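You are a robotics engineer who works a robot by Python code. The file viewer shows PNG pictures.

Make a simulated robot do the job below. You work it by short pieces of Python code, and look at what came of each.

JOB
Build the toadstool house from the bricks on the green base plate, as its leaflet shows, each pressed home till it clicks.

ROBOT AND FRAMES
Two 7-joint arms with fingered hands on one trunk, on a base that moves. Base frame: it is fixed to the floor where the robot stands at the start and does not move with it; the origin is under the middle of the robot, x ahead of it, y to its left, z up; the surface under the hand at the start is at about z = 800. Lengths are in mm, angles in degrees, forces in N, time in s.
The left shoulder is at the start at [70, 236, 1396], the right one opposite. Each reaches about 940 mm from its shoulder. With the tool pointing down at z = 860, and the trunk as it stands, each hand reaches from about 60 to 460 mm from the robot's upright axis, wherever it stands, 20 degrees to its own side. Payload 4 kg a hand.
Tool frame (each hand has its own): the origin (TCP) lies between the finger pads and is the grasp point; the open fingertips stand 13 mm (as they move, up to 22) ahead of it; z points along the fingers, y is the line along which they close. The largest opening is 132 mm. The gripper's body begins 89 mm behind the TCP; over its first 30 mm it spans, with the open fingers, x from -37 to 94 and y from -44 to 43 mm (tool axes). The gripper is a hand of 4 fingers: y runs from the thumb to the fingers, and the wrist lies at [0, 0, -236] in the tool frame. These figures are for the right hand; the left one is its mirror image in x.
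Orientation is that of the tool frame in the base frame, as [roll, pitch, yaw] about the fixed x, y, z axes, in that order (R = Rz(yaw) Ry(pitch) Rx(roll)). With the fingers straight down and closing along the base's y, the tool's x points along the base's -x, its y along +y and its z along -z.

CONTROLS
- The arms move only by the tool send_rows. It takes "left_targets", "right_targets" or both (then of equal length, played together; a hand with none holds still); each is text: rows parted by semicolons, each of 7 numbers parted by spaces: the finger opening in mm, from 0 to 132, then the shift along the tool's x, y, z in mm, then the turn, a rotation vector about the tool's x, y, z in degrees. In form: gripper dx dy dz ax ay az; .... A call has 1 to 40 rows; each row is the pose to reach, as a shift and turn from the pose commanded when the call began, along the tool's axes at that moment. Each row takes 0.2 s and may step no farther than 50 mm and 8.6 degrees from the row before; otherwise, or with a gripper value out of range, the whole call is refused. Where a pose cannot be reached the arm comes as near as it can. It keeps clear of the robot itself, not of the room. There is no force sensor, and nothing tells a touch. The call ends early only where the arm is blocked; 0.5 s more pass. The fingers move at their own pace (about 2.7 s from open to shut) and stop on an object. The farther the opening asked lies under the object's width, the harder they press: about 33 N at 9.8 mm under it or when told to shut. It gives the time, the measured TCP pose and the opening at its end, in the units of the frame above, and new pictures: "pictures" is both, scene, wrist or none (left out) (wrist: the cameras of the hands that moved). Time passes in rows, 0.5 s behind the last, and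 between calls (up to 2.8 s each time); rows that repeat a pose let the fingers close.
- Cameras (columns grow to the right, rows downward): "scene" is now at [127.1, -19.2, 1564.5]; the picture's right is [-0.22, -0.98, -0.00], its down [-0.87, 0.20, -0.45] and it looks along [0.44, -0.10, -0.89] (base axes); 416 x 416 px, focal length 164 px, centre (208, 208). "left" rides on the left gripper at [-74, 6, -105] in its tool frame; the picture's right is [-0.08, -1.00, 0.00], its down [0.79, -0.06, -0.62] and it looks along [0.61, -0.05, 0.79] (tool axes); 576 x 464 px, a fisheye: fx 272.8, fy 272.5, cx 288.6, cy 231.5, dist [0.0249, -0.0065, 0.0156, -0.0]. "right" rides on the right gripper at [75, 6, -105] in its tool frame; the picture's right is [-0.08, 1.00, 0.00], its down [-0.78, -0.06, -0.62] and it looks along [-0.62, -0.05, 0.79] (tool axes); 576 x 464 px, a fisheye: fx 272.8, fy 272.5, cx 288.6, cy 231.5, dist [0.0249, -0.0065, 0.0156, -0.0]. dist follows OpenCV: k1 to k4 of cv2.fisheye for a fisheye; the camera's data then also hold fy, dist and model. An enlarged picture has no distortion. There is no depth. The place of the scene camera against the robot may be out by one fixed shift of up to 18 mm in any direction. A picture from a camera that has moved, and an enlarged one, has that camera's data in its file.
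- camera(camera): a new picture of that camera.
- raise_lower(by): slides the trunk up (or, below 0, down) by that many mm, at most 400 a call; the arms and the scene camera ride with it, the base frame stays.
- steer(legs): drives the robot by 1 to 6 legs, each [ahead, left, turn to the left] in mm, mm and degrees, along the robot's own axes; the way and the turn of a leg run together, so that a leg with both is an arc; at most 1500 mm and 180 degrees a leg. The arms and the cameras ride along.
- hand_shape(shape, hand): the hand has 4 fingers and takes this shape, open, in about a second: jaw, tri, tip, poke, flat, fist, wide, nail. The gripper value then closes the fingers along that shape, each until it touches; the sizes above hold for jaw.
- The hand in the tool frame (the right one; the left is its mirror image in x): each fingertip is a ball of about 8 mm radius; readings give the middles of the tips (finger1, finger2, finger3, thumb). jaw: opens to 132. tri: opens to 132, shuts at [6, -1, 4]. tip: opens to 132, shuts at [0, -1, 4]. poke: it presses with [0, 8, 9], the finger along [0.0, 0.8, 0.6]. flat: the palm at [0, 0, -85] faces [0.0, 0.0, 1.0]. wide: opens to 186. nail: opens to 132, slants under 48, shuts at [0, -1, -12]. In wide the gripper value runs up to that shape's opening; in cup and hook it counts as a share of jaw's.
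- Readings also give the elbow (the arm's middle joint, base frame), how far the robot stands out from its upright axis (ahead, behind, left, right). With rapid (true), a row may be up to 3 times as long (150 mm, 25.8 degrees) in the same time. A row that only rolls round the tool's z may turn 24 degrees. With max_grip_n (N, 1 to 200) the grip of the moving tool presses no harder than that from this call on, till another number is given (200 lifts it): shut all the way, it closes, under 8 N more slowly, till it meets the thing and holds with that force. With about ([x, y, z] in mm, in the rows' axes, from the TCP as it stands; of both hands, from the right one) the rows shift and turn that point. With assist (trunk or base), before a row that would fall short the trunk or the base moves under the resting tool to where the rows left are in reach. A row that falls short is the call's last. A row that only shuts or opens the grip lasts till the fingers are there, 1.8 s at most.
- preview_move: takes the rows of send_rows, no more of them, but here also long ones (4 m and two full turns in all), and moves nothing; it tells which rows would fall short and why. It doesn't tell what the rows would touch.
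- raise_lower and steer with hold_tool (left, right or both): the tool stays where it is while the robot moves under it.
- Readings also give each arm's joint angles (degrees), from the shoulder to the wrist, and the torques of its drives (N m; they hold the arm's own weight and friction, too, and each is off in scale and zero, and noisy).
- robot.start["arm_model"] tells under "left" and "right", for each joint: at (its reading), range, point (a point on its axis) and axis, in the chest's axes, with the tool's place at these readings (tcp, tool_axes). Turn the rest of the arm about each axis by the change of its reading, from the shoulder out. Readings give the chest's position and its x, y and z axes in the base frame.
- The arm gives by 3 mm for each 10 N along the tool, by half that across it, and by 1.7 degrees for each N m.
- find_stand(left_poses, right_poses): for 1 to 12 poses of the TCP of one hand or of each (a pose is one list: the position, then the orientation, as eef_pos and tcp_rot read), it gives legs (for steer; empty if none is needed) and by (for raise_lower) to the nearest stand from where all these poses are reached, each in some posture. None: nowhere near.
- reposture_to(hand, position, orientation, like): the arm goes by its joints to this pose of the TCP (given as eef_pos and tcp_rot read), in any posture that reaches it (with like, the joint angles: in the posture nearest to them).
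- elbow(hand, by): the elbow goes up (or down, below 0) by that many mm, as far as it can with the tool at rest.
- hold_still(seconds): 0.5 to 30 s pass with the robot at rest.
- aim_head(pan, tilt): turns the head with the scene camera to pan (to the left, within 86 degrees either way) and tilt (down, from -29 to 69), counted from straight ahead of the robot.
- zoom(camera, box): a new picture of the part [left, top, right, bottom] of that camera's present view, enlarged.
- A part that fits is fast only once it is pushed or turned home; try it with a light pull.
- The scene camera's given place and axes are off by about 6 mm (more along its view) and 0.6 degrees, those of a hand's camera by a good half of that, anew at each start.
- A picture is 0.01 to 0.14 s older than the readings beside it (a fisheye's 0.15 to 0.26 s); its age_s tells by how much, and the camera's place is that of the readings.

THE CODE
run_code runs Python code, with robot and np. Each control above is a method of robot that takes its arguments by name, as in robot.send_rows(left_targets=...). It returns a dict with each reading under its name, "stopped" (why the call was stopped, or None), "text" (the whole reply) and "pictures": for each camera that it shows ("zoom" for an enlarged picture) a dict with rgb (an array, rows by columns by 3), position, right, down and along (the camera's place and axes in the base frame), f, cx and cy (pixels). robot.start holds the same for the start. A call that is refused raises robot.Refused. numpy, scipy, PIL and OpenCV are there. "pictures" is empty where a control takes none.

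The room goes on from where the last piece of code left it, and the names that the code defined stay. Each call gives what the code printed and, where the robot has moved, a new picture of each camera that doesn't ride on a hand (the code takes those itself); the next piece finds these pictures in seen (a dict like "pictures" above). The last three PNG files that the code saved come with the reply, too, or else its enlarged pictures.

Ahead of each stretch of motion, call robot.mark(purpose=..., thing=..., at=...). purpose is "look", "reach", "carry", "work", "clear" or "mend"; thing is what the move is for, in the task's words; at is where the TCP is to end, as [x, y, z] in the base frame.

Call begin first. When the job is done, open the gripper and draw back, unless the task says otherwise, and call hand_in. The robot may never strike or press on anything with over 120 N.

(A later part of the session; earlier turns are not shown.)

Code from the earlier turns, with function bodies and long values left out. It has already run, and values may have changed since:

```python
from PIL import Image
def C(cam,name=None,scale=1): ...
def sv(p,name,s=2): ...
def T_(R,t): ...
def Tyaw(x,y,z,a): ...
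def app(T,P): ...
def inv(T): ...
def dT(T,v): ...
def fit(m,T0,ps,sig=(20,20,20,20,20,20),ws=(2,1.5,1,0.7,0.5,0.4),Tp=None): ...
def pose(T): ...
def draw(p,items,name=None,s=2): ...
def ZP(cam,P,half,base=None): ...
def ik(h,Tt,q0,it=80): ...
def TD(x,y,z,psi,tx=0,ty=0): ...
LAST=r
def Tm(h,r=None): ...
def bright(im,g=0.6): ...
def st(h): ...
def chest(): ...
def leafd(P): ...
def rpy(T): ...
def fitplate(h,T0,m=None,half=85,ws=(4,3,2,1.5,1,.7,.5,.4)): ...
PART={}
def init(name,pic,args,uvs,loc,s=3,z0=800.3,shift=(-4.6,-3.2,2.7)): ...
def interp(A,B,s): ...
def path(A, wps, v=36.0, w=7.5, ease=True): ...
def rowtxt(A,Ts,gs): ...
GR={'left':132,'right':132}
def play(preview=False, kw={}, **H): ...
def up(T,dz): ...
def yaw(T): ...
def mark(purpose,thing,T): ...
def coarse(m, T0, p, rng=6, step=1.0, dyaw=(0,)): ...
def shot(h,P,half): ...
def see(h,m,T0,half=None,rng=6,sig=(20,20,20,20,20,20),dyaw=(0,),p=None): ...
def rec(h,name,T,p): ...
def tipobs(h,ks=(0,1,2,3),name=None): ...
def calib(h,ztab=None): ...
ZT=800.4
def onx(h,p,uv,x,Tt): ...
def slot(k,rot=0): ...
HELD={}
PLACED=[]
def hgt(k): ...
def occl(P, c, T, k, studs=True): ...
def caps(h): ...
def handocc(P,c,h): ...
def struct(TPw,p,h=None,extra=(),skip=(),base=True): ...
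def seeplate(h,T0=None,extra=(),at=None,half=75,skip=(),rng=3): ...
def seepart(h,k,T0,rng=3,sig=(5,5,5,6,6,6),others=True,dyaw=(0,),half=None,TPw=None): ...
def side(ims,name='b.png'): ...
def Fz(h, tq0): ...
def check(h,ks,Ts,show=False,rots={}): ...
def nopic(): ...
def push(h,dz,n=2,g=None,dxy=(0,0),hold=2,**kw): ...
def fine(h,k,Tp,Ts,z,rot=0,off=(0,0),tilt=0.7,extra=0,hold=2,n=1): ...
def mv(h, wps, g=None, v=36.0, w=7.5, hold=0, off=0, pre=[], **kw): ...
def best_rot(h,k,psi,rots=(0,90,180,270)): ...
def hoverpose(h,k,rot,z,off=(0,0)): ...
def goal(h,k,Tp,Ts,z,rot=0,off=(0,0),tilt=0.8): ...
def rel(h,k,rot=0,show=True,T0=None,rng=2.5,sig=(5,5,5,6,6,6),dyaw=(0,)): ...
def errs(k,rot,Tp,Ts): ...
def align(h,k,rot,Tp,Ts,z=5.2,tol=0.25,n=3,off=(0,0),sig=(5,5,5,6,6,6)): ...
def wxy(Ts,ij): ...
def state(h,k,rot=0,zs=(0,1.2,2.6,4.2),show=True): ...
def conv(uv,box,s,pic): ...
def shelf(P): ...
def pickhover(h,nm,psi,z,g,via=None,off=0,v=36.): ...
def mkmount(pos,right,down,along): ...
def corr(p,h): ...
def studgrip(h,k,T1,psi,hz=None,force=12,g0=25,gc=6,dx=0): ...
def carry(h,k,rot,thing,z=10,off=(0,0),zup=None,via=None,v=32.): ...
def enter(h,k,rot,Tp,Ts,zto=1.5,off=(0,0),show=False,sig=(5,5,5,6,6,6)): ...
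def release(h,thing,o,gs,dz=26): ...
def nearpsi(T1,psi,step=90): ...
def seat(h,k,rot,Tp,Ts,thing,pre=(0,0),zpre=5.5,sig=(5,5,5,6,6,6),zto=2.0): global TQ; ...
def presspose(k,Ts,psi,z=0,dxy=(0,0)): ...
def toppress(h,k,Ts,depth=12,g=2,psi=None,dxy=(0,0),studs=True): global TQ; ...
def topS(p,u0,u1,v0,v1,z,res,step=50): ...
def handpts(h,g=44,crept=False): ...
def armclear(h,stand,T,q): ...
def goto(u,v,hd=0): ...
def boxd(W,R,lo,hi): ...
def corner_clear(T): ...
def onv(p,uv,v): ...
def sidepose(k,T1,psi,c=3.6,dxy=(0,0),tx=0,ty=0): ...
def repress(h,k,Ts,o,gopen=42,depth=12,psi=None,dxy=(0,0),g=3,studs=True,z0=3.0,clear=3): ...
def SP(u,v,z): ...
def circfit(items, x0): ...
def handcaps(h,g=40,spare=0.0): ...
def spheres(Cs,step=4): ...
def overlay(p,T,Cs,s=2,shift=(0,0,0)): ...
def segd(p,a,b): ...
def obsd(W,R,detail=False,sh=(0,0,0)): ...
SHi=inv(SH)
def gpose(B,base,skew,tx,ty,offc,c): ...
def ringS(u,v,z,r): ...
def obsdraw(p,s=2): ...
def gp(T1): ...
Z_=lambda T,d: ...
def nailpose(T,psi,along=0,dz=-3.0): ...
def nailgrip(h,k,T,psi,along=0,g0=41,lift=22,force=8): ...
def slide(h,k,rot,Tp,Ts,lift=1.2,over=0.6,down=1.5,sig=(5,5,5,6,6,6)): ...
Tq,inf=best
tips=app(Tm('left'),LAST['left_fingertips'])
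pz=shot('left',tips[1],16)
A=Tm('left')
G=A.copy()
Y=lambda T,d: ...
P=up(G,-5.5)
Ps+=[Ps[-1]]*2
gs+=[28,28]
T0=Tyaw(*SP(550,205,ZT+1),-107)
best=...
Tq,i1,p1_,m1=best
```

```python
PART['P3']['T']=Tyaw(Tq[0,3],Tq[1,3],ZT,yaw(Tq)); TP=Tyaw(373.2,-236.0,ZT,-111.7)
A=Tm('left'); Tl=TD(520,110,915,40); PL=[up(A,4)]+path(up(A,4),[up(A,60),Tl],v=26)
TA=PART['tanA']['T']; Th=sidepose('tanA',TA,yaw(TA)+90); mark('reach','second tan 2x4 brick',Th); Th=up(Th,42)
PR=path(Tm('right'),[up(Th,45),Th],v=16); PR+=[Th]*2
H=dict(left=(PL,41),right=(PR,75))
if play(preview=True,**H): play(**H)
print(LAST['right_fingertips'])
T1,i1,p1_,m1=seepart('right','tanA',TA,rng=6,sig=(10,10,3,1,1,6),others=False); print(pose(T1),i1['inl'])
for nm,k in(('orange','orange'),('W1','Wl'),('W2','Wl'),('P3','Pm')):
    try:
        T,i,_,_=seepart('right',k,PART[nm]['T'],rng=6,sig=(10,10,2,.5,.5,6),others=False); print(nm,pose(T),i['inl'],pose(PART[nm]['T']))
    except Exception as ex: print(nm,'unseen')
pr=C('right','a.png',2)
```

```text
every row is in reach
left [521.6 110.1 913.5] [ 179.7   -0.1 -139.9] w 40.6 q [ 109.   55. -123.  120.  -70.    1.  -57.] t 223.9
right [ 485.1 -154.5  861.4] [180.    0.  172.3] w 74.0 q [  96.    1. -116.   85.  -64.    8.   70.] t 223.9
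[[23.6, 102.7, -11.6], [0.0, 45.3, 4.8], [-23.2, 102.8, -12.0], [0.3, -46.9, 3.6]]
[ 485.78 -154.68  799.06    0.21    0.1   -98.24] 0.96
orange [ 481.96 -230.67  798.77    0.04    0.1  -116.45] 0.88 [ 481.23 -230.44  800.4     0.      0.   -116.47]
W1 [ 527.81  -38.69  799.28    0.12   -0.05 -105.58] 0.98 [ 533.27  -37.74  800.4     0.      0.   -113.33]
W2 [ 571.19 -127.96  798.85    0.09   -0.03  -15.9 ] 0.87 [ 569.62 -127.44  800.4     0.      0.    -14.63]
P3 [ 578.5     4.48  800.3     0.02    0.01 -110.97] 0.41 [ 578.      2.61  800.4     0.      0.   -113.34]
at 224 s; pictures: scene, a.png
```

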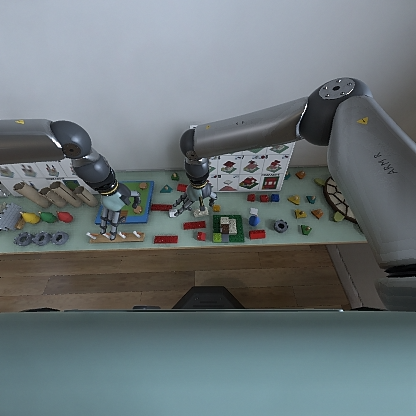

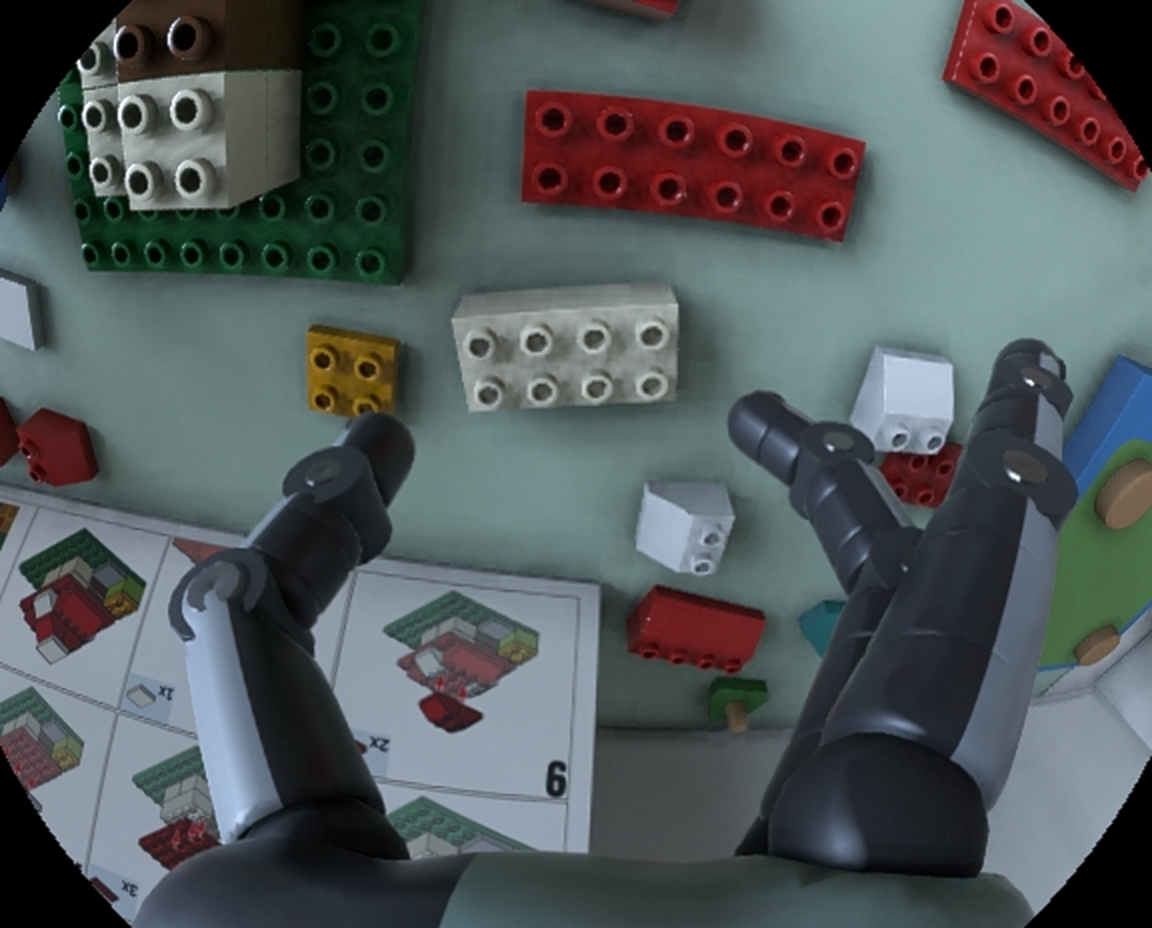

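```python
PART['W1']['T']=Tyaw(527.8,-38.7,ZT,-105.6); PART['W2']['T']=Tyaw(571,-128,ZT,-15.9)
def sidegrip(h,k,T1,psi,g0,gc,c=4.0,dxy=(0,0),force=200,tx=0,ty=0):
    Tg=sidepose(k,T1,psi,c,dxy,tx,ty); Ps=path(Tm(h),[up(Tg,16),Tg],v=13)
    play(kw=dict(max_grip_n=force),**{h:(Ps+[Tg,Tg,Tg],[g0]*(len(Ps)+1)+[gc,gc])})
    Tp,i1,p1_,m1=seepart(h,k,up(T1,0.7),others=False); HELD[h]=inv(Tm(h))@Tp; print('held',pose(HELD[h]),i1['inl'],LAST[h+'_fingertips']); return i1['inl']
if sidegrip('right','tanA',T1,yaw(T1)+90,75,50)>0.6:
    rot=best_rot('right','tanA',68,(0,180))
    carry('right','tanA',rot,'second tan 2x4 brick',z=10,off=(4,0),zup=895)
    Tp,Ts,p=rel('right','tanA',rot)
```

```text
right [ 484.9 -153.7  817.5] [-179.9    0.3  171.8] w 56.6 q [  91.   -0. -119.   81.  -62.    5.   69.] t 226.8
held [  0.44   0.48  17.28 179.91  -0.25 -90.  ] 0.92 [[22.8, 89.1, -1.5], [0.1, 36.6, 5.4], [-23.2, 85.3, -0.2], [0.0, -38.1, 2.6]]
right [ 367.7 -255.5  855.4] [ 180.     0.  -111.5] w 56.6 q [ 105.   21. -128.  115.  -55.   -0.   -1.] t 230.6
tanA err(i,j,z,tilt,yaw) [ 4.36  2.54 10.34 -0.05  0.11  0.08] inl 0.84 0.85 sd [0.08 0.12 0.12] | plate [ 372.15 -235.87  802.07 -111.65] | cam [ -2.14 -14.87 135.32]
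at 231 s; pictures: scene, b.png
```

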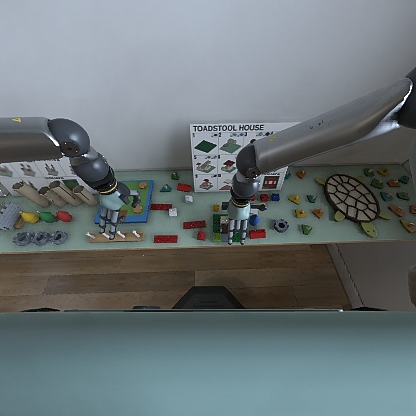

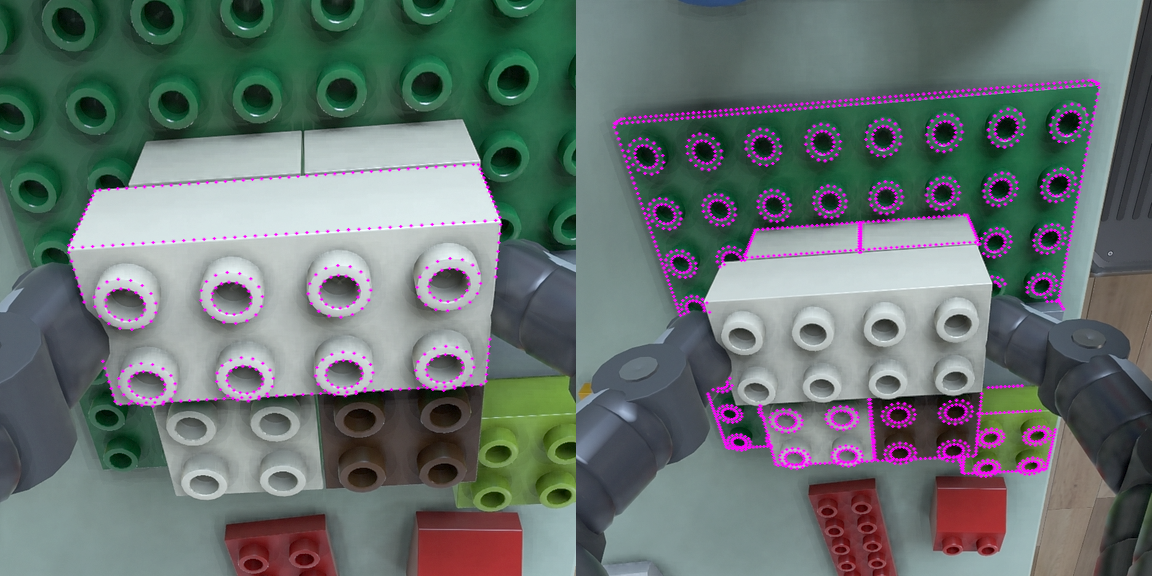

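```python
Tp,Ts,ok=seat('right','tanA',rot,Tp,Ts,'second tan 2x4 brick',pre=(0.8,0),zpre=5.3); print(ok)
```

```text
right [ 365.3 -250.4  851.6] [ 180.     0.  -111.6] w 56.6 q [ 101.   22. -124.  114.  -58.   -2.   -2.] t 231.6
tanA err(i,j,z,tilt,yaw) [ 1.01 -0.06  6.76 -0.02  0.09 -0.05] inl 0.84 0.84 sd [0.08 0.12 0.12] | plate [ 370.94 -234.82  801.84 -111.61] | cam [ -2.16 -14.86 135.34]
right [ 366.4 -251.1  847.1] [ 179.9    0.  -111.6] w 56.6 q [ 100.   22. -124.  113.  -58.   -3.   -2.] t 232.9
tanA err(i,j,z,tilt,yaw) [-0.16 -0.03  3.47 -0.11  0.14  0.  ] inl 0.85 0.84 sd [0.08 0.12 0.12] | plate [ 371.51 -236.52  800.86 -111.67] | cam [ -2.13 -14.72 135.19]
[-0.2  0.7 -3.6]
True
at 233 s; pictures: scene, z.png
```

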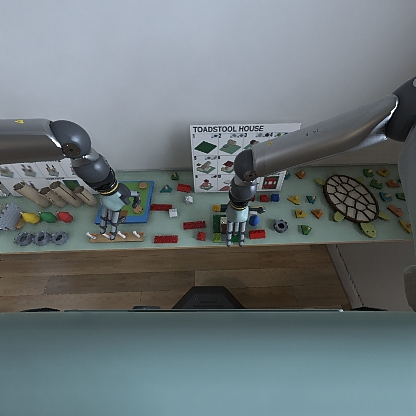

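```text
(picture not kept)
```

```python
push('right',17,n=4); print(Fz('right',TQ),LAST['right_fingertips']); Tp,Ts=state('right','tanA',rot); print(pose(inv(Tm('right'))@Tp))
```

```text
right [ 366.8 -251.   839.6] [-179.7    0.1 -111.5] w 57.3 q [  99.   21. -125.  112.  -58.   -4.   -3.] t 234.6
[  2.4  11.2 -40.6] [[22.7, 83.2, 1.1], [0.3, 37.2, 4.1], [-23.3, 86.7, 0.1], [0.2, -37.2, 3.4]]
tanA state(i,j,z,tilt,yaw) [-0.07 -0.02 -0.   -0.12 -0.05 -0.03] inl 0.92 0.82 sd [0.11 0.2  0.2 ]
[  0.78   1.47  13.4  179.87  -0.53 -89.89]
at 235 s; pictures: scene, b.png
```

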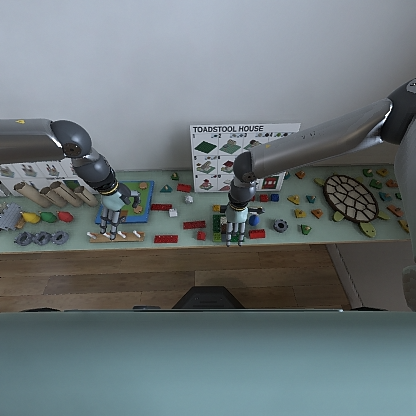

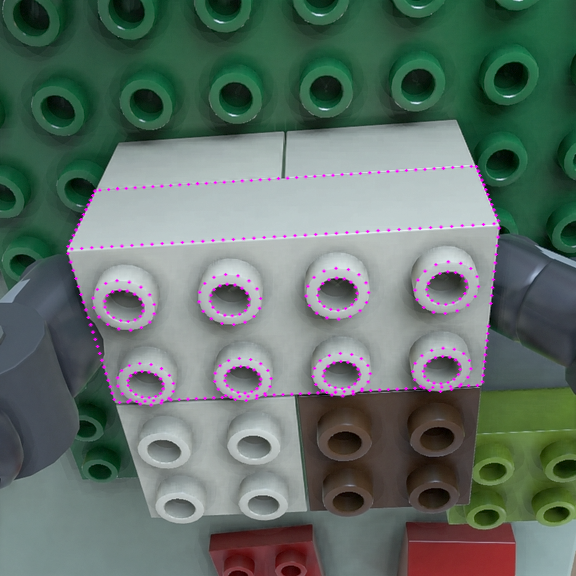

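```python
PLACED.append('tanA'); o=11
A=Tm('right'); Tw=TD(400,-440,945,40); mark('clear','second tan 2x4 brick',Tw)
mv('right',[up(A,50),TD(380,-300,935,60),Tw],pre=[up(A,-3),A,A],g=[50,50,76,76,76,76,76,76,76,104],off=o)
TO=PART['orange']['T']; Th=nailpose(TO,yaw(TO)+90); mark('reach','orange 2x2 plate',Th); Th=up(Th,30)
mv('left',[TD(500,-150,900,-10),up(Th,30),Th],g=41,hold=2,v=30)
T1,i1,p1_,m1=seepart('left','orange',TO,rng=5,sig=(10,10,3,1,1,6),others=False); print(pose(T1),i1['inl'])
Ts,i2,p2_,m2=seeplate('left'); print(pose(Ts),i2['inl']); check('left',['tanA','tan2','br2','tanB'],Ts)
W=app(nailpose(T1,yaw(T1)+90),[[-23,102,-12],[23,102,-12],[-23,80,4],[23,80,4]])
for nm in('W2','W1','P1'): print(nm,app(inv(PART[nm]['T']),W).round())
pl=C('left','a.png',2)
```

```text
right [ 401.4 -440.2  943.1] [ 179.7   -0.1 -139.9] w 103.7 q [ 113.   41. -126.  102.  -67.   13.   -4.] t 239.1
left [ 483.8 -228.6  830.2] [-179.9    0.2  153.4] w 40.6 q [  94.   -3. -122.   76.  -59.   12. -104.] t 243.4
[ 480.97 -228.02  800.33   -0.21    0.17 -116.15] 0.97
[ 371.69 -235.07  801.09   -0.09   -0.25 -111.23] 0.78
  check tanA dz -0.00 tilt 0.1 0.0 inl 0.89 n 273 sd 0.05
  check tan2 dz -0.02 tilt 0.0 -0.0 inl 0.72 n 290 sd 0.07
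  check br2 dz -0.07 tilt -0.0 -0.1 inl 0.72 n 258 sd 0.07
  check tanB dz -0.36 tilt 1.0 -0.0 inl 0.75 n 145 sd 0.33
W2 [[-18. -25.   9.]
 [-64. -16.   9.]
 [-22. -46.  -7.]
 [-68. -38.  -7.]]
W1 [[ 99.  47.   9.]
 [ 90.   2.   9.]
 [121.  43.  -7.]
 [112.  -2.  -7.]]
P1 [[  6. 117.   9.]
 [ -2.  71.   9.]
 [ 27. 113.  -7.]
 [ 19.  68.  -7.]]
at 243 s; pictures: scene, a.png
```

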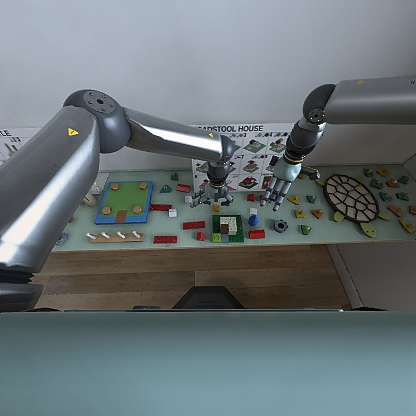

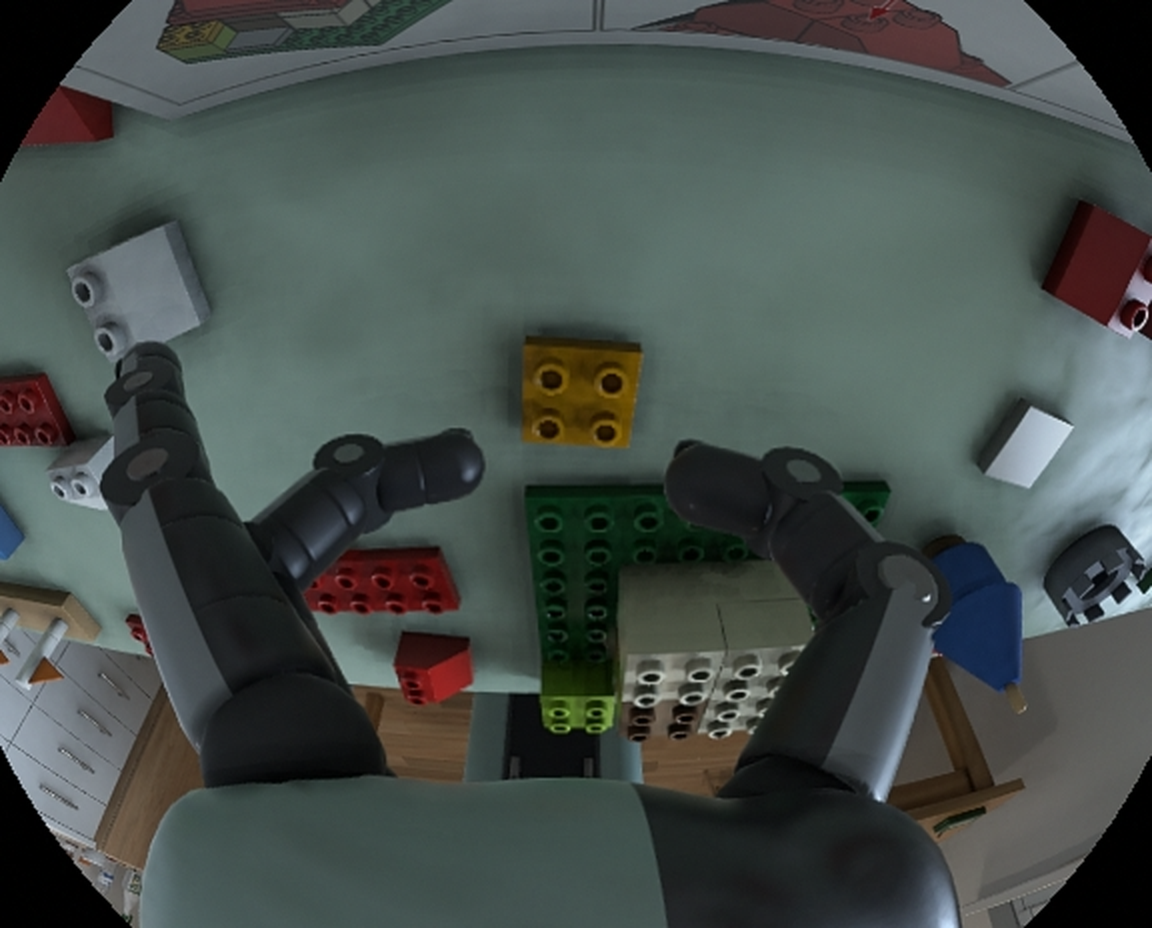

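```python
TP=Tyaw(371.8,-235.5,ZT,-111.5)
def nailgrip(h,k,T,psi,along=0,g0=41,force=8):
    Tg=nailpose(T,psi,along); Ps=path(Tm(h),[up(Tg,12),up(Tg,4)],v=10)+[up(Tg,1),Tg,Tg]
    play(kw=dict(max_grip_n=force),**{h:(Ps+[Tg,Tg,Tg],[g0]*len(Ps)+[0]*3)}); print(LAST[h+'_fingertips'])
    Tp,i1,p1_,m1=seepart(h,k,T,rng=3,others=False); HELD[h]=T_(np.eye(3),[0,0,3.0])@inv(Tm(h))@Tp; print('held',pose(HELD[h]),i1['inl'])
    return LAST[h+'_grip_width']<30 and i1['inl']>0.6
if nailgrip('left','orange',T1,yaw(T1)+92):
    rot=best_rot('left','orange',68)
    carry('left','orange',rot,'orange 2x2 plate',z=10,off=(-1.5,-1),zup=872)
    Tp,Ts,p=rel('left','orange',rot,rng=4); print(LAST['left_fingertips'])
```

```text
left [ 478.5 -228.2  797.4] [179.9  -0.1 155.9] w 27.6 q [  91.   -5. -124.   72.  -57.   10. -103.] t 246.0
[[-23.0, 100.9, -10.8], [-0.3, 19.9, -10.8], [23.2, 102.0, -12.4], [-0.2, -24.4, -13.4]]
held [ -0.59  -0.95   0.78 179.86   0.11 -88.54] 0.93
left [ 343.7 -172.3  837. ] [ 179.7    0.2 -110.3] w 23.2 q [  90.    3. -112.  105.  -69.   -6.   12.] t 250.3
orange err(i,j,z,tilt,yaw) [-3.    0.56 10.5  -0.98  0.39  1.03] inl 0.85 0.78 sd [0.13 0.29 0.34] | plate [ 371.17 -236.92  800.65 -111.11] | cam [  1.48  -6.34 131.39]
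[[-22.7, 79.0, 2.9], [-0.1, 18.7, -11.1], [23.5, 87.0, 0.7], [-0.5, -23.2, -12.3]]
at 250 s; pictures: scene, b.png
```

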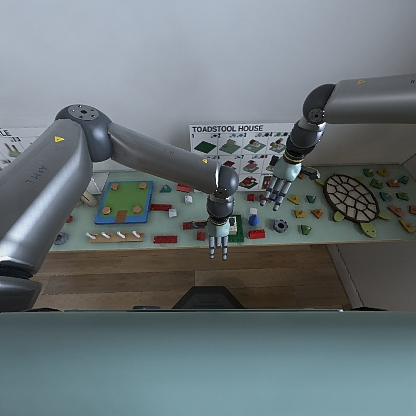

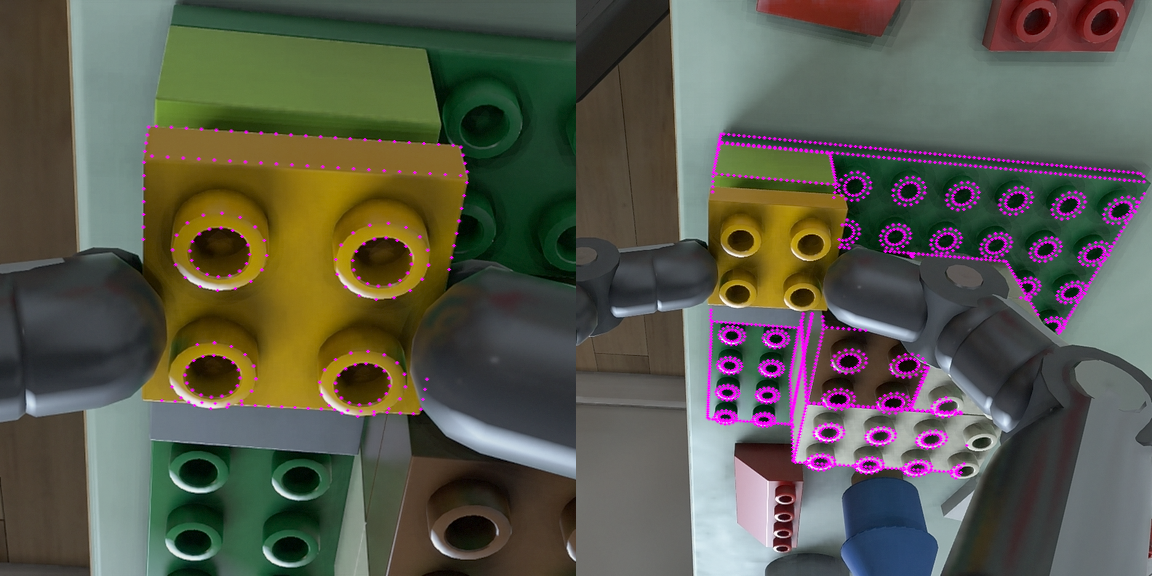

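```python
def presspose(k,Ts,psi,z=0,dxy=(0,0),h=None):
    P=app(Ts@slot(k),[dxy[0],dxy[1],0]); return TD(P[0],P[1],P[2]+hgt(k)+z+TIPZ,psi)
TIPZ=-2.0
Tp,Ts,ok=seat('left','orange',rot,Tp,Ts,'orange 2x2 plate',pre=(-0.5,-0.2),zpre=5.3,zto=2.3); print(ok)
```

```text
left [ 343.1 -173.6  831.5] [-179.4    0.  -110.9] w 23.2 q [  89.    2. -112.  105.  -69.   -7.   12.] t 251.2
orange err(i,j,z,tilt,yaw) [-1.19  0.15  4.88 -0.06  0.06  0.49] inl 0.84 0.78 sd [0.13 0.29 0.34] | plate [ 371.65 -236.61  800.71 -111.14] | cam [  1.51  -6.33 131.35]
left [ 342.  -176.1  829. ] [-179.5   -0.1 -111.4] w 23.6 q [  89.    2. -112.  104.  -68.   -7.   12.] t 252.3
orange err(i,j,z,tilt,yaw) [ 0.03  0.01  3.2  -0.08  0.14 -0.05] inl 0.86 0.77 sd [0.13 0.3  0.35] | plate [ 371.08 -238.02  800.08 -111.1 ] | cam [  1.48  -6.25 131.2 ]
[ 1.1 -1.4 -5.8]
True
at 252 s; pictures: scene, z.png
```

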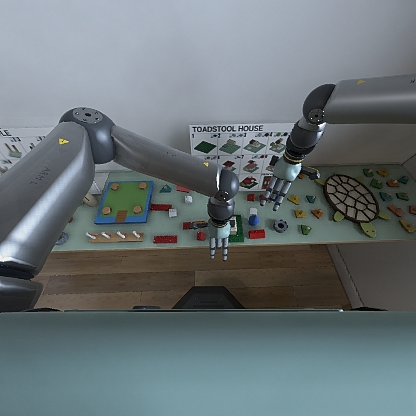

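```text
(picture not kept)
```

```python
import inspect
print(TIPZ, GR, pose(Tm('left')), LAST['left_fingertips'], LAST['left_grip_width'])
```

```text
-2.0 {'left': 0, 'right': 104} [ 342.  -176.1  829.  -179.5   -0.1 -111.4] [[-22.7, 79.0, 2.9], [-0.1, 18.7, -11.1], [23.5, 87.0, 0.7], [-0.5, -23.2, -12.3]] 23.6
at 252 s; pictures: none, as the robot has not moved
```

```python
mark('work','orange plate: press home',presspose('orange',Ts,69,z=3.6))
o=repress('left','orange',Ts,1.5,gopen=38,psi=69,g=4)
T,Ts=state('left','orange',rot)
```

```text
left [ 346.2 -175.1  829.6] [-179.7   -0.4 -111.1] w 5.6 q [  90.    2. -113.  104.  -67.   -6.   12.] t 258.0
F [ -0.7  -2.2 -16.7] offset 8.1 [[-22.7, 92.9, -4.7], [0.1, 5.1, -15.4], [22.9, 89.7, -1.5], [-0.1, -9.1, -15.9]]
orange state(i,j,z,tilt,yaw) [ 0.01  0.01  0.06 -0.04 -0.39 -0.  ] inl 0.79 0.78 sd [0.52 1.3  0.72]
at 258 s; pictures: scene, b.png
```

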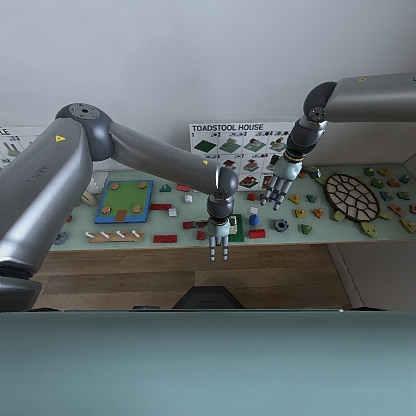

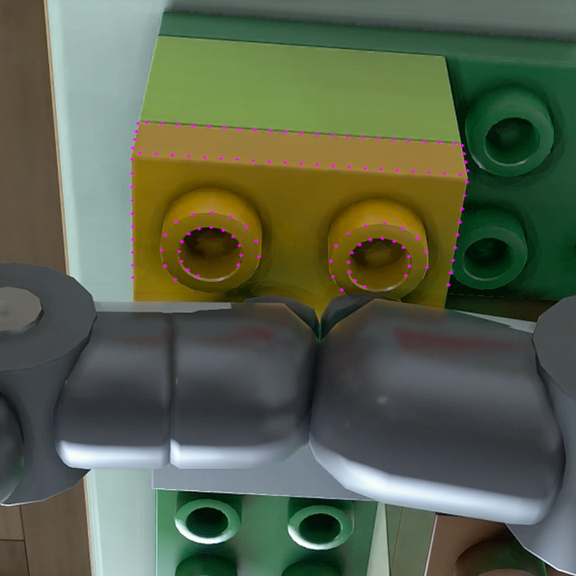

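```python
PLACED.append('orange'); TP=Ts
T0=PART['P3']['T']; print(pose(T0))
psi=yaw(T0)+180
Tg=nailpose(T0,psi); Th=up(Tg,32); A=Tm('left')
mark('reach','red 2x6 plate (middle of the roof)',Tg)
def at(A,B,s,z): T=interp(A,B,s); T[2,3]=z; return T
mv('left',[up(A,28),at(A,Th,.15,880),at(A,Th,.85,872),Th],g=[4,4,4,20,41],off=o,pre=[up(A,-o*.5+0),up(A,2),up(A,10)],hold=2)
T1,inf,p,m=seepart('left','Pm',T0,rng=4,others=False); print(pose(T1),inf)
side([draw(p,[(m,T1)],s=1),C('left')['rgb']] if False else [draw(p,[(m,T1)],s=1)])
```

```text
35605,  0.00751035, -0.00874646, -0.22725569,  0.03790724,  0.23426279,  0.06079814,  0.12141614,
        0.02869715,  0.06331204, -0.02170309,  0.07816462, -0.02590205,  0.04036913, -0.08937289,  0.00101448, -0.08896193, -0.05877986,  0.03267299,
       -0.04983673,  0.02042408,  0.12553298, -0.02898029,  0.32205014, -0.03545089,  0.01033449,  0.01994725,  0.05277689, -0.02311469,  0.02916595,
       -0.00641646,  0.04855682, -0.00622858,  0.01814092,  0.01487657, -0.00787813,  0.0223703 ,  0.23817916,  0.02478837,  0.10169608, -0.02405185,
        0.04923732, -0.05244967,  0.05475188, -0.34604172,  0.11062333, -0.00301   ,  0.01049498,  0.03179746,  0.00193983, -0.00190078,  0.03818039,
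       -0.0361492 ,  0.01890998, -0.04112836, -0.00961705, -0.05626997,  0.01809225, -0.06946418,  0.01524238, -0.0202921 ,  0.03744797, -0.05257869,
        0.03045507, -0.05353369, -0.00022328,  0.01433968, -0.07871863, -0.01228668,  0.06937137,  0.021155  ,  0.07379243,  0.05449352,  0.0495408 ,
       -0.02652592,  0.07908025, -0.05320994,  0.01660308, -0.09637321, -0.0381993 , -0.06903678, -0.0279792 , -0.01956488, -0.02986885, -0.0214502 ,
        0.13478773, -0.05723927,  0.2909539 , -0.01167184,  0.00005754,  0.02964846,  0.07953811,  0.01770761,  0.04847348, -0.01013142,  0.07625856,
       -0.00804477,  0.03895585,  0.01414961, -0.02878629,  0.07166825,  0.17367411,  0.00900056,  0.09229259, -0.0232195 ,  0.02640614, -0.05477787,
        0.05145608,  0.42741432,  0.06020041,  0.33717324,  0.00188258,  0.19685225, -0.09323114,  0.05107761,  0.00186112,  0.03796514,  0.06270344,
       -0.02726746, -0.02217832,  0.00995267,  0.02176905, -0.05286572,  0.04765457, -0.01267445,  0.07527579, -0.07478448,  0.12969258, -0.04901898,
        0.04142408, -0.04445276,  0.50871611, -0.10043885,  0.23526377, -0.04600663,  0.03805757, -0.34604172,  0.02923265,  0.44957292,  0.04340891,
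        0.2397502 ,  0.03831988,  0.103093  , -0.12715714,  0.09860784, -0.14158968,  0.03714809, -0.00407231, -0.02138963,  0.12777486, -0.05410436,
        0.35958242, -0.01330851,  0.02070322,  0.0249768 ,  0.06048679, -0.0041501 ,  0.09129543, -0.02299256,  0.04086402,  0.01767676,  0.00356973,
       -0.03210848, -0.01750428, -0.0015287 ,  0.17210732,  0.084496  ,  0.03856613, -0.34604172, -0.01255076,  0.43142782,  0.01408269, -0.18951295,
       -0.02007976,  0.02220991,  0.08876762,  0.04591785,  0.03718941,  0.06512768,  0.05360863,  0.03995763,  0.08019634,  0.06723854,  0.05877511,
        0.01385221,  0.07124249,  0.08461758,  0.02436373, -0.00158725,  0.00178664, -0.01836774,  0.01385746,  0.06309454, -0.02843084,  0.08079335,
       -0.06362972,  0.08399155,  0.06954126,  0.07837702,  0.08656953,  0.06999914,  0.09503842,  0.08267801,  0.07428175,  0.07601241,  0.06269277,
        0.08458738, -0.17741587, -0.02548051,  0.04057603, -0.04716431, -0.07505003, -0.09901479, -0.10786963, -0.11673759, -0.05653941, -0.01710561,
       -0.02831299, -0.14051615, -0.14168797, -0.03988143, -0.03301495, -0.08098935, -0.10115695, -0.06457668, -0.11732241, -0.10560355, -0.11888263,
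       -0.10398298, -0.06017471, -0.07676893, -0.02188564, -0.03273429, -0.07334955, -0.02126918, -0.05928072, -0.0397238 ,  0.00210994, -0.01082977,
       -0.06247992, -0.07830626, -0.01863208, -0.02383331, -0.02157101, -0.01009767, -0.07481637, -0.09526882, -0.028054  , -0.01354015, -0.03039068,
       -0.09143009, -0.07671577, -0.06736211, -0.04875822, -0.01724916, -0.01184758, -0.05533391, -0.08102161, -0.07743372, -0.02028775, -0.0437398 ,
       -0.04508311, -0.05648146, -0.06174976, -0.09032002, -0.07232102, -0.01938205, -0.00562675, -0.01039664, -0.04794926, -0.09241185, -0.10108064,
       -0.10184229, -0.07732213, -0.12553739, -0.19258999, -0.04428331, -0.00974956, -0.03899406,  0.09423192,  0.09794282, -0.10075723, -0.20388165,
       -0.20756105, -0.04250104, -0.1807206 , -0.14027656, -0.12883636, -0.10792725, -0.1005267 , -0.13661588, -0.19896749, -0.21181099, -0.21403828,
        0.01217273, -0.01590271, -0.09572965,  0.3579324 ,  0.01101844, -0.00300895, -0.03369108,  0.03208552,  0.00963092, -0.01068366,  0.06377042,
        0.01351597,  0.005689  ,  0.05764495,  0.04185217,  0.01744866,  0.07389113,  0.0864742 ,  0.02626249,  0.06660333,  0.08437887,  0.03143087,
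        0.02245368,  0.09579844,  0.06855212,  0.01592573,  0.06184327,  0.03278541, -0.00405018, -0.01348073, -0.00972928,  0.00308655, -0.01870129,
        0.05312202,  0.00359838, -0.00965552,  0.06004582, -0.0050988 , -0.01001903,  0.06859176,  0.01572278, -0.00238817,  0.06079797,  0.01531568,
       -0.00255406, -0.15746225, -0.19947717, -0.19273145, -0.1420037 , -0.3898659 , -0.1240462 , -0.08635699, -0.19998146, -0.24470825,  0.08679749,
        0.24449246, -0.50662882,  0.15791835, -0.14427034, -0.14239463,  0.33198252, -0.0192248 , -0.02803842, -0.09243428, -0.00428665, -0.05514073,
       -0.02235374,  0.01807101,  0.149563  , -0.18260567, -0.36562591,  0.11951794,  0.00930589, -0.01887391, -0.07818538]), 'm': {'P': array([[-37.08      ,  -8.        ,  10.8       ],
       [-35.4       ,  -8.        ,  10.8       ],
       [-37.30227177,  -6.88256438,  10.8       ],
       ...,
       [ 47.78      ,  12.02285714,   6.4       ],
       [ 47.78      ,  13.52571429,   6.4       ],
       [ 47.78      ,  15.02857143,   6.4       ]], shape=(581, 3)), 'T': array([[-0.        ,  1.        ,  0.        ],
       [-0.        ,  1.        ,  0.        ],
       [-0.38268343,  0.92387953,  0.        ],
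       ...,
       [ 0.        ,  1.        ,  0.        ],
       [ 0.        ,  1.        ,  0.        ],
       [ 0.        ,  1.        ,  0.        ]], shape=(581, 3)), 'ty': array([1, 2, 1, 2, 1, 2, 1, 2, 1, 2, 1, 2, 1, 2, 1, 2, 1, 2, 1, 2, 1, 2, 1, 2, 1, 2, 1, 2, 1, 2, 1, 2, 1, 2, 1, 2, 1, 2, 1, 2, 1, 2, 1, 2, 1, 2, 1, 2, 1, 2, 1,
       2, 1, 2, 1, 2, 1, 2, 1, 2, 1, 2, 1, 2, 1, 2, 1, 2, 1, 2, 1, 2, 1, 2, 1, 2, 1, 2, 1, 2, 1, 2, 1, 2, 1, 2, 1, 2, 1, 2, 1, 2, 1, 2, 1, 2, 1, 2, 1, 2, 1, 2,
       1, 2, 1, 2, 1, 2, 1, 2, 1, 2, 1, 2, 1, 2, 1, 2, 1, 2, 1, 2, 1, 2, 1, 2, 1, 2, 1, 2, 1, 2, 1, 2, 1, 2, 1, 2, 1, 2, 1, 2, 1, 2, 1, 2, 1, 2, 1, 2, 1, 2, 1,
       2, 1, 2, 1, 2, 1, 2, 1, 2, 1, 2, 1, 2, 1, 2, 1, 2, 1, 2, 1, 2, 1, 2, 1, 2, 1, 2, 1, 2, 1, 2, 1, 2, 1, 2, 1, 2, 1, 2, 1, 2, 1, 2, 1, 2, 1, 2, 1, 2, 1, 2,
       1, 2, 1, 2, 1, 2, 1, 2, 1, 2, 1, 2, 1, 2, 1, 2, 1, 2, 1, 2, 1, 2, 1, 2, 1, 2, 1, 2, 1, 2, 1, 2, 1, 2, 1, 2, 1, 2, 1, 2, 1, 2, 1, 2, 1, 2, 1, 2, 1, 2, 1,
       2, 1, 2, 1, 2, 1, 2, 1, 2, 1, 2, 1, 2, 1, 2, 1, 2, 1, 2, 1, 2, 1, 2, 1, 2, 1, 2, 1, 2, 1, 2, 1, 2, 1, 2, 1, 2, 1, 2, 1, 2, 1, 2, 1, 2, 1, 2, 1, 2, 1, 2,
       1, 2, 1, 2, 1, 2, 1, 2, 1, 2, 1, 2, 1, 2, 1, 2, 1, 2, 1, 2, 1, 2, 1, 2, 1, 2, 1, 2, 1, 2, 1, 2, 1, 2, 1, 2, 1, 2, 1, 2, 1, 2, 1, 2, 1, 2, 1, 2, 1, 2, 1,
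       2, 1, 2, 1, 2, 1, 2, 1, 2, 1, 2, 1, 2, 1, 2, 1, 2, 1, 2, 1, 2, 1, 2, 1, 2, 1, 2, 0, 0, 0, 0, 0, 0, 0, 0, 0, 0, 0, 0, 0, 0, 0, 0, 0, 0, 0, 0, 0, 0, 0, 0,
       0, 0, 0, 0, 0, 0, 0, 0, 0, 0, 0, 0, 0, 0, 0, 0, 0, 0, 0, 0, 0, 0, 0, 0, 0, 0, 0, 0, 0, 0, 0, 0, 0, 0, 0, 0, 0, 0, 0, 0, 0, 0, 0, 0, 0, 0, 0, 0, 0, 0, 0,
       0, 0, 0, 0, 0, 0, 0, 0, 0, 0, 0, 0, 0, 0, 0, 0, 0, 0, 0, 0, 0, 0, 0, 0, 0, 0, 0, 0, 0, 0, 0, 0, 0, 0, 0, 0, 0, 0, 0, 0, 0, 0, 0, 0, 0, 0, 0, 0, 0, 0, 0,
       0, 0, 0, 0, 0, 0, 0, 0, 0, 0, 0, 0, 0, 0, 0, 0, 0, 0, 0, 0, 0, 3, 3, 3, 3, 3, 3, 3, 3, 3, 3, 3, 3, 3, 3, 3, 3, 3, 3, 3, 3, 3, 0, 0, 0, 0, 0, 0, 0, 0, 0,
       0, 0, 0, 0, 0, 0, 0, 0, 0, 0, 0, 0, 0, 0, 0, 0, 0, 0, 0, 0]), 'N1': array([[0., 0., 1.],
       [0., 0., 1.],
       [0., 0., 1.],
       ...,
       [0., 0., 1.],
       [0., 0., 1.],
       [0., 0., 1.]], shape=(581, 3)), 'N2': array([[1.        , 0.        , 0.        ],
       [1.        , 0.        , 0.        ],
       [0.92387953, 0.38268343, 0.        ],
       ...,
       [1.        , 0.        , 0.        ],
       [1.        , 0.        , 0.        ],
       [1.        , 0.        , 0.        ]], shape=(581, 3))}}]}
at 262 s; pictures: scene, b.png
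```

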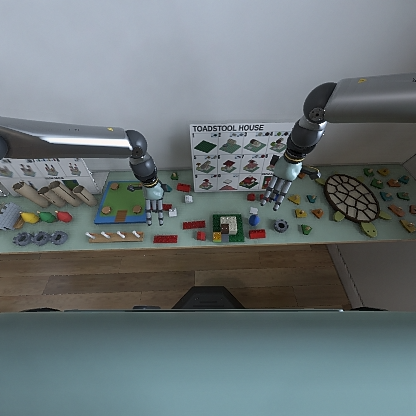

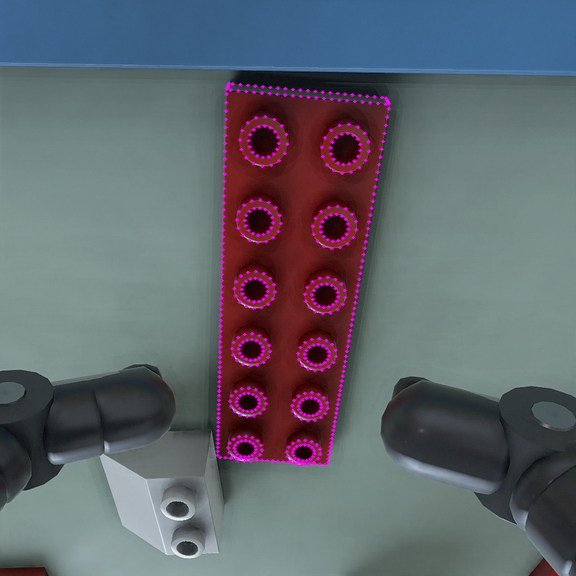

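```python
print(pose(T1),inf['inl']); PART['P3']['T']=T1
psi=yaw(T1)+180
mark('reach','red 2x6 plate (middle of the roof)',nailpose(T1,psi))
ok=nailgrip('left','Pm',T1,psi)
if ok:
    rot=best_rot('left','Pm',69,(0,180)); print('rot',rot)
    carry('left','Pm',rot,'red 2x6 plate (middle of the roof)',z=9,v=40.)
    Tp,Ts,p=rel('left','Pm',rot)
    print(LAST['left_fingertips'])
```

```text
[ 577.87    1.78  800.13    0.28   -0.16 -113.43] 0.94
left [577.3   2.1 798.3] [ 179.6    0.2 -113.4] w 26.4 q [  92.   32. -122.   91.  -59.    1.  -33.] t 265.1
[[-23.4, 97.2, -6.8], [0.0, 19.8, -11.9], [23.2, 96.8, -6.8], [0.3, -24.2, -13.0]]
held [  -1.76   -1.77    1.1  -179.68    0.31    0.14] 0.92
rot 0
left [ 370.6 -237.8  854.8] [-179.5    0.  -111. ] w 22.8 q [  92.   -4. -110.   91.  -70.    1.    6.] t 269.2
Pm err(i,j,z,tilt,yaw) [-1.23  1.39  9.11  1.12 -0.86  0.45] inl 0.94 0.83 sd [0.1  0.05 0.13] | plate [ 370.73 -237.33  800.54 -111.17] | cam [  1.53  -7.07 130.65]
[[-23.1, 76.8, 4.3], [-0.9, 19.4, -10.6], [23.3, 82.2, 3.1], [-0.3, -22.9, -12.1]]
at 269 s; pictures: scene, b.png
```

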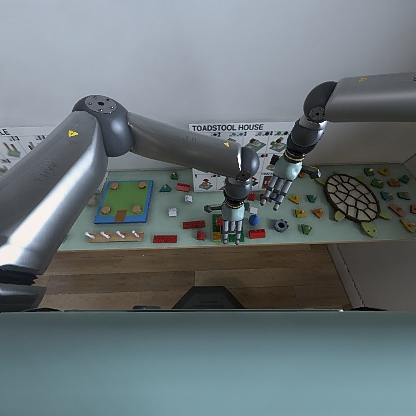

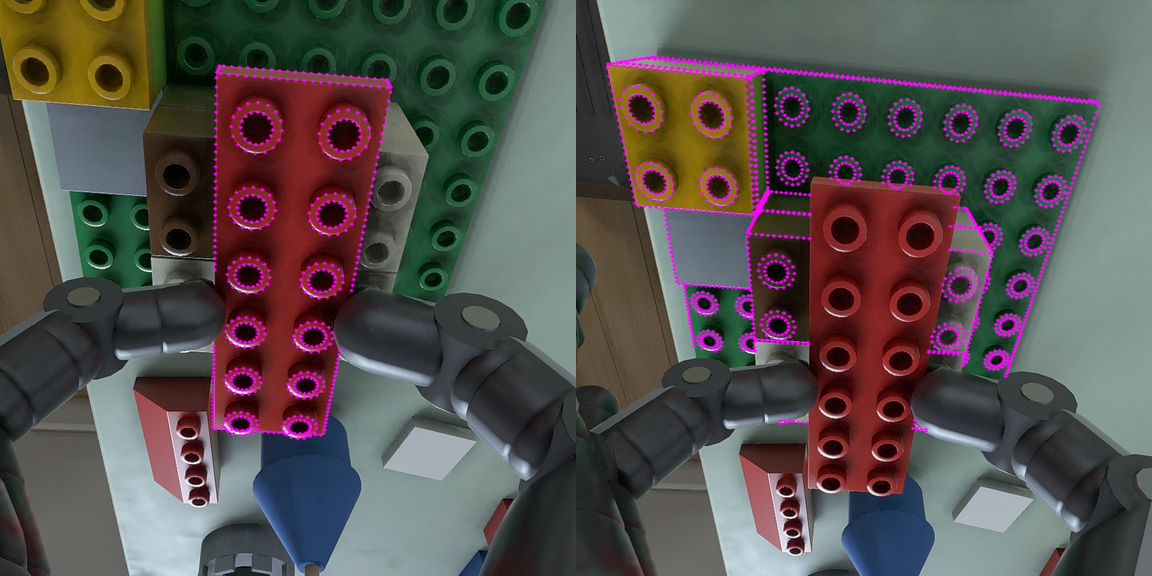

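```python
Tp,Ts,ok=seat('left','Pm',rot,Tp,Ts,'red 2x6 plate (middle of the roof)',zpre=5.8)
print(ok,LAST['left_fingertips'])
if ok:
    mark('work','red 2x6 plate: press home',presspose('Pm',Ts,69,z=3.6))
    o=repress('left','Pm',Ts,1.0,gopen=40,psi=69,g=4,depth=17)
    T,Ts=state('left','Pm',rot)
else:
    Tp,Ts,p=rel('left','Pm',rot)
```

```text
left [ 366.8 -237.   852.5] [ 179.6    0.5 -111.5] w 22.8 q [  92.   -5. -110.   90.  -70.    2.    5.] t 269.8
Pm err(i,j,z,tilt,yaw) [-0.72 -0.52  5.82  0.   -0.22 -0.09] inl 0.95 0.82 sd [0.09 0.05 0.13] | plate [ 369.05 -236.87  801.54 -111.12] | cam [  1.52  -7.09 130.63]
left [ 368.6 -239.2  849.2] [ 179.7    0.5 -111.5] w 23.3 q [  92.   -5. -110.   90.  -70.    2.    5.] t 270.9
Pm err(i,j,z,tilt,yaw) [ 0.16 -0.86  4.04  0.64 -0.07 -0.  ] inl 0.94 0.81 sd [0.09 0.05 0.13] | plate [ 371.39 -238.29  800.15 -111.18] | cam [  1.44  -7.03 130.51]
[ 0.1  0.1 -3.3]
False [[-23.1, 76.8, 4.3], [-0.9, 19.4, -10.6], [23.3, 82.2, 3.1], [-0.3, -22.9, -12.1]]
Pm err(i,j,z,tilt,yaw) [ 0.18 -0.86  4.04  0.66 -0.09 -0.01] inl 0.95 0.8 sd [0.09 0.05 0.13] | plate [ 371.39 -238.29  800.15 -111.18] | cam [  1.44  -7.02 130.52]
at 271 s; pictures: scene, z.png, b.png
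```

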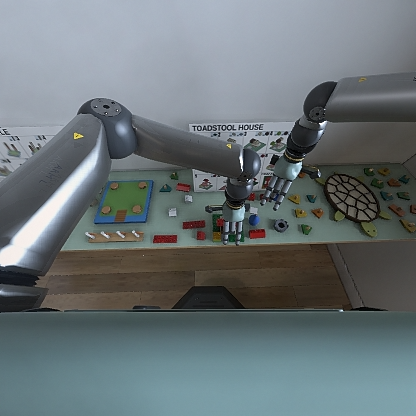

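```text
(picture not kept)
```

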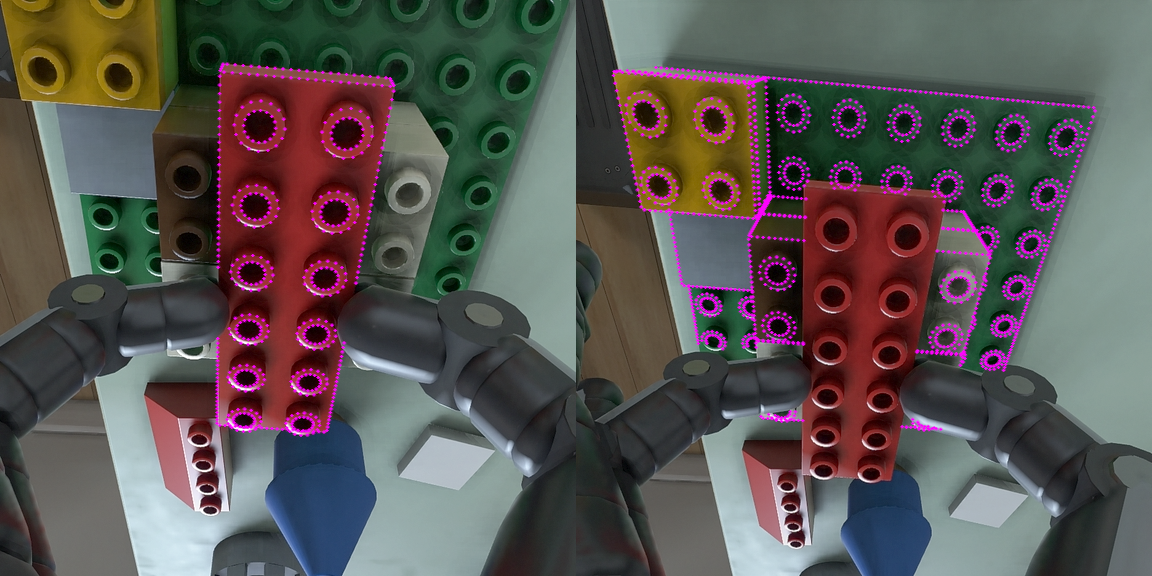

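```python
Tp,Ts,ok=slide('left','Pm',rot,Tp,Ts,lift=1.2,over=0.4,down=2.0)
print(ok,LAST['left_fingertips'])
if ok:
    mark('work','red 2x6 plate: press home',presspose('Pm',Ts,69,z=3.6))
    o=repress('left','Pm',Ts,1.0,gopen=40,psi=69,g=4,depth=17)
    T,Ts=state('left','Pm',rot)
else:
    Tp,Ts,p=rel('left','Pm',rot)
```

```text
left [ 369.3 -238.4  848.4] [ 179.6    0.4 -111.5] w 23.1 q [  92.   -5. -110.   89.  -70.    2.    5.] t 272.4
[-0.8 -0.3 -3.2]
Pm err(i,j,z,tilt,yaw) [-0.02 -0.09  3.48 -0.09 -0.04 -0.09] inl 0.94 0.81 sd [0.1  0.05 0.13] | plate [ 371.3  -237.3   799.8  -111.16] | cam [  1.46  -7.18 130.52]
True [[-23.1, 76.8, 4.3], [0.5, 19.2, -10.8], [23.3, 82.2, 3.1], [-0.3, -22.9, -12.1]]
left [ 372.7 -237.5  847. ] [-179.5    0.3 -110.8] w 7.3 q [  91.   -5. -110.   89.  -70.    1.    5.] t 278.5
F [ -1.6  -2.5 -27.7] offset 11.4 [[-23.3, 84.8, 1.5], [0.2, 4.8, -16.4], [23.3, 82.2, 3.1], [-0.3, -8.2, -18.5]]
Pm state(i,j,z,tilt,yaw) [ 0.01 -0.1  -0.11 -0.1  -0.18 -0.1 ] inl 0.9 0.85 sd [0.14 0.36 0.14]
at 278 s; pictures: scene, z.png, b.png
```

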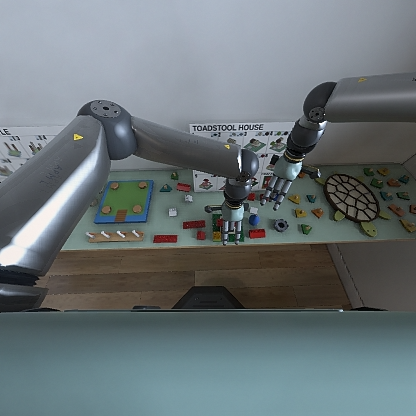

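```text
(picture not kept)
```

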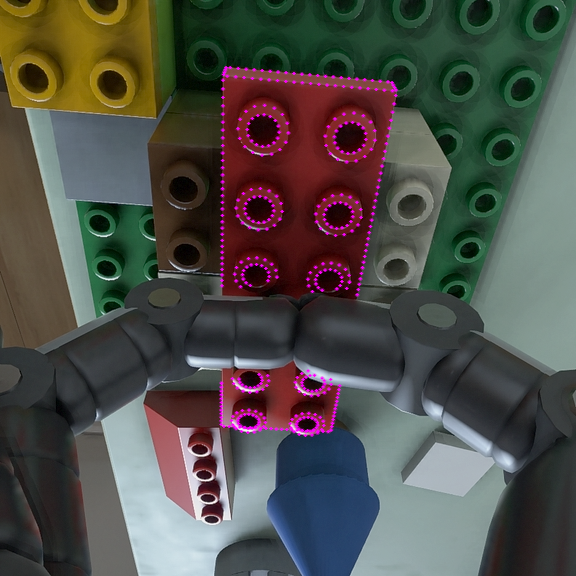

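```python
PLACED.append('Pm'); TP=Ts
print(LAST['right_fingertips'],LAST['right_grip_width'])
pr=robot.camera(camera='right')['pictures']['right']
from PIL import Image
Image.fromarray(pr['rgb']).resize((1152,928)).save('r.png')
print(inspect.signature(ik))
def prev(h,Ts_,g=108):
    t=robot.preview_move(**{h+'_targets':rowtxt(Tm(h),Ts_,[g]*len(Ts_))})['text']; return t.split('\n')[0][:250]
for nm in ('P1','P2'):
    T0=PART[nm]['T']; ps=yaw(T0)+90
    print(nm,ps,prev('left',[up(Tm('left'),30),TD(T0[0,3],T0[1,3],850,ps),TD(T0[0,3],T0[1,3],813,ps),TD(371,-237,890,-21),TD(371,-237,850,-21)]))
T0=PART['P1']['T']; ps=yaw(T0)+90
print('right',prev('right',[TD(T0[0,3],T0[1,3],890,ps),TD(T0[0,3],T0[1,3],813,ps),TD(371,-237,890,-21),TD(371,-237,850,-21)]))
```

```text
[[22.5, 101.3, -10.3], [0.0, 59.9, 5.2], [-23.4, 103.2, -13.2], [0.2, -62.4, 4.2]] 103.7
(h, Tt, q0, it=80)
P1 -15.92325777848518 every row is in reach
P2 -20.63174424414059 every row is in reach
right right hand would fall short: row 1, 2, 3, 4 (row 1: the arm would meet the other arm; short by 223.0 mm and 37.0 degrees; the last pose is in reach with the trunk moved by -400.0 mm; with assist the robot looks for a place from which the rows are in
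at 278 s; pictures: scene, r.png
```

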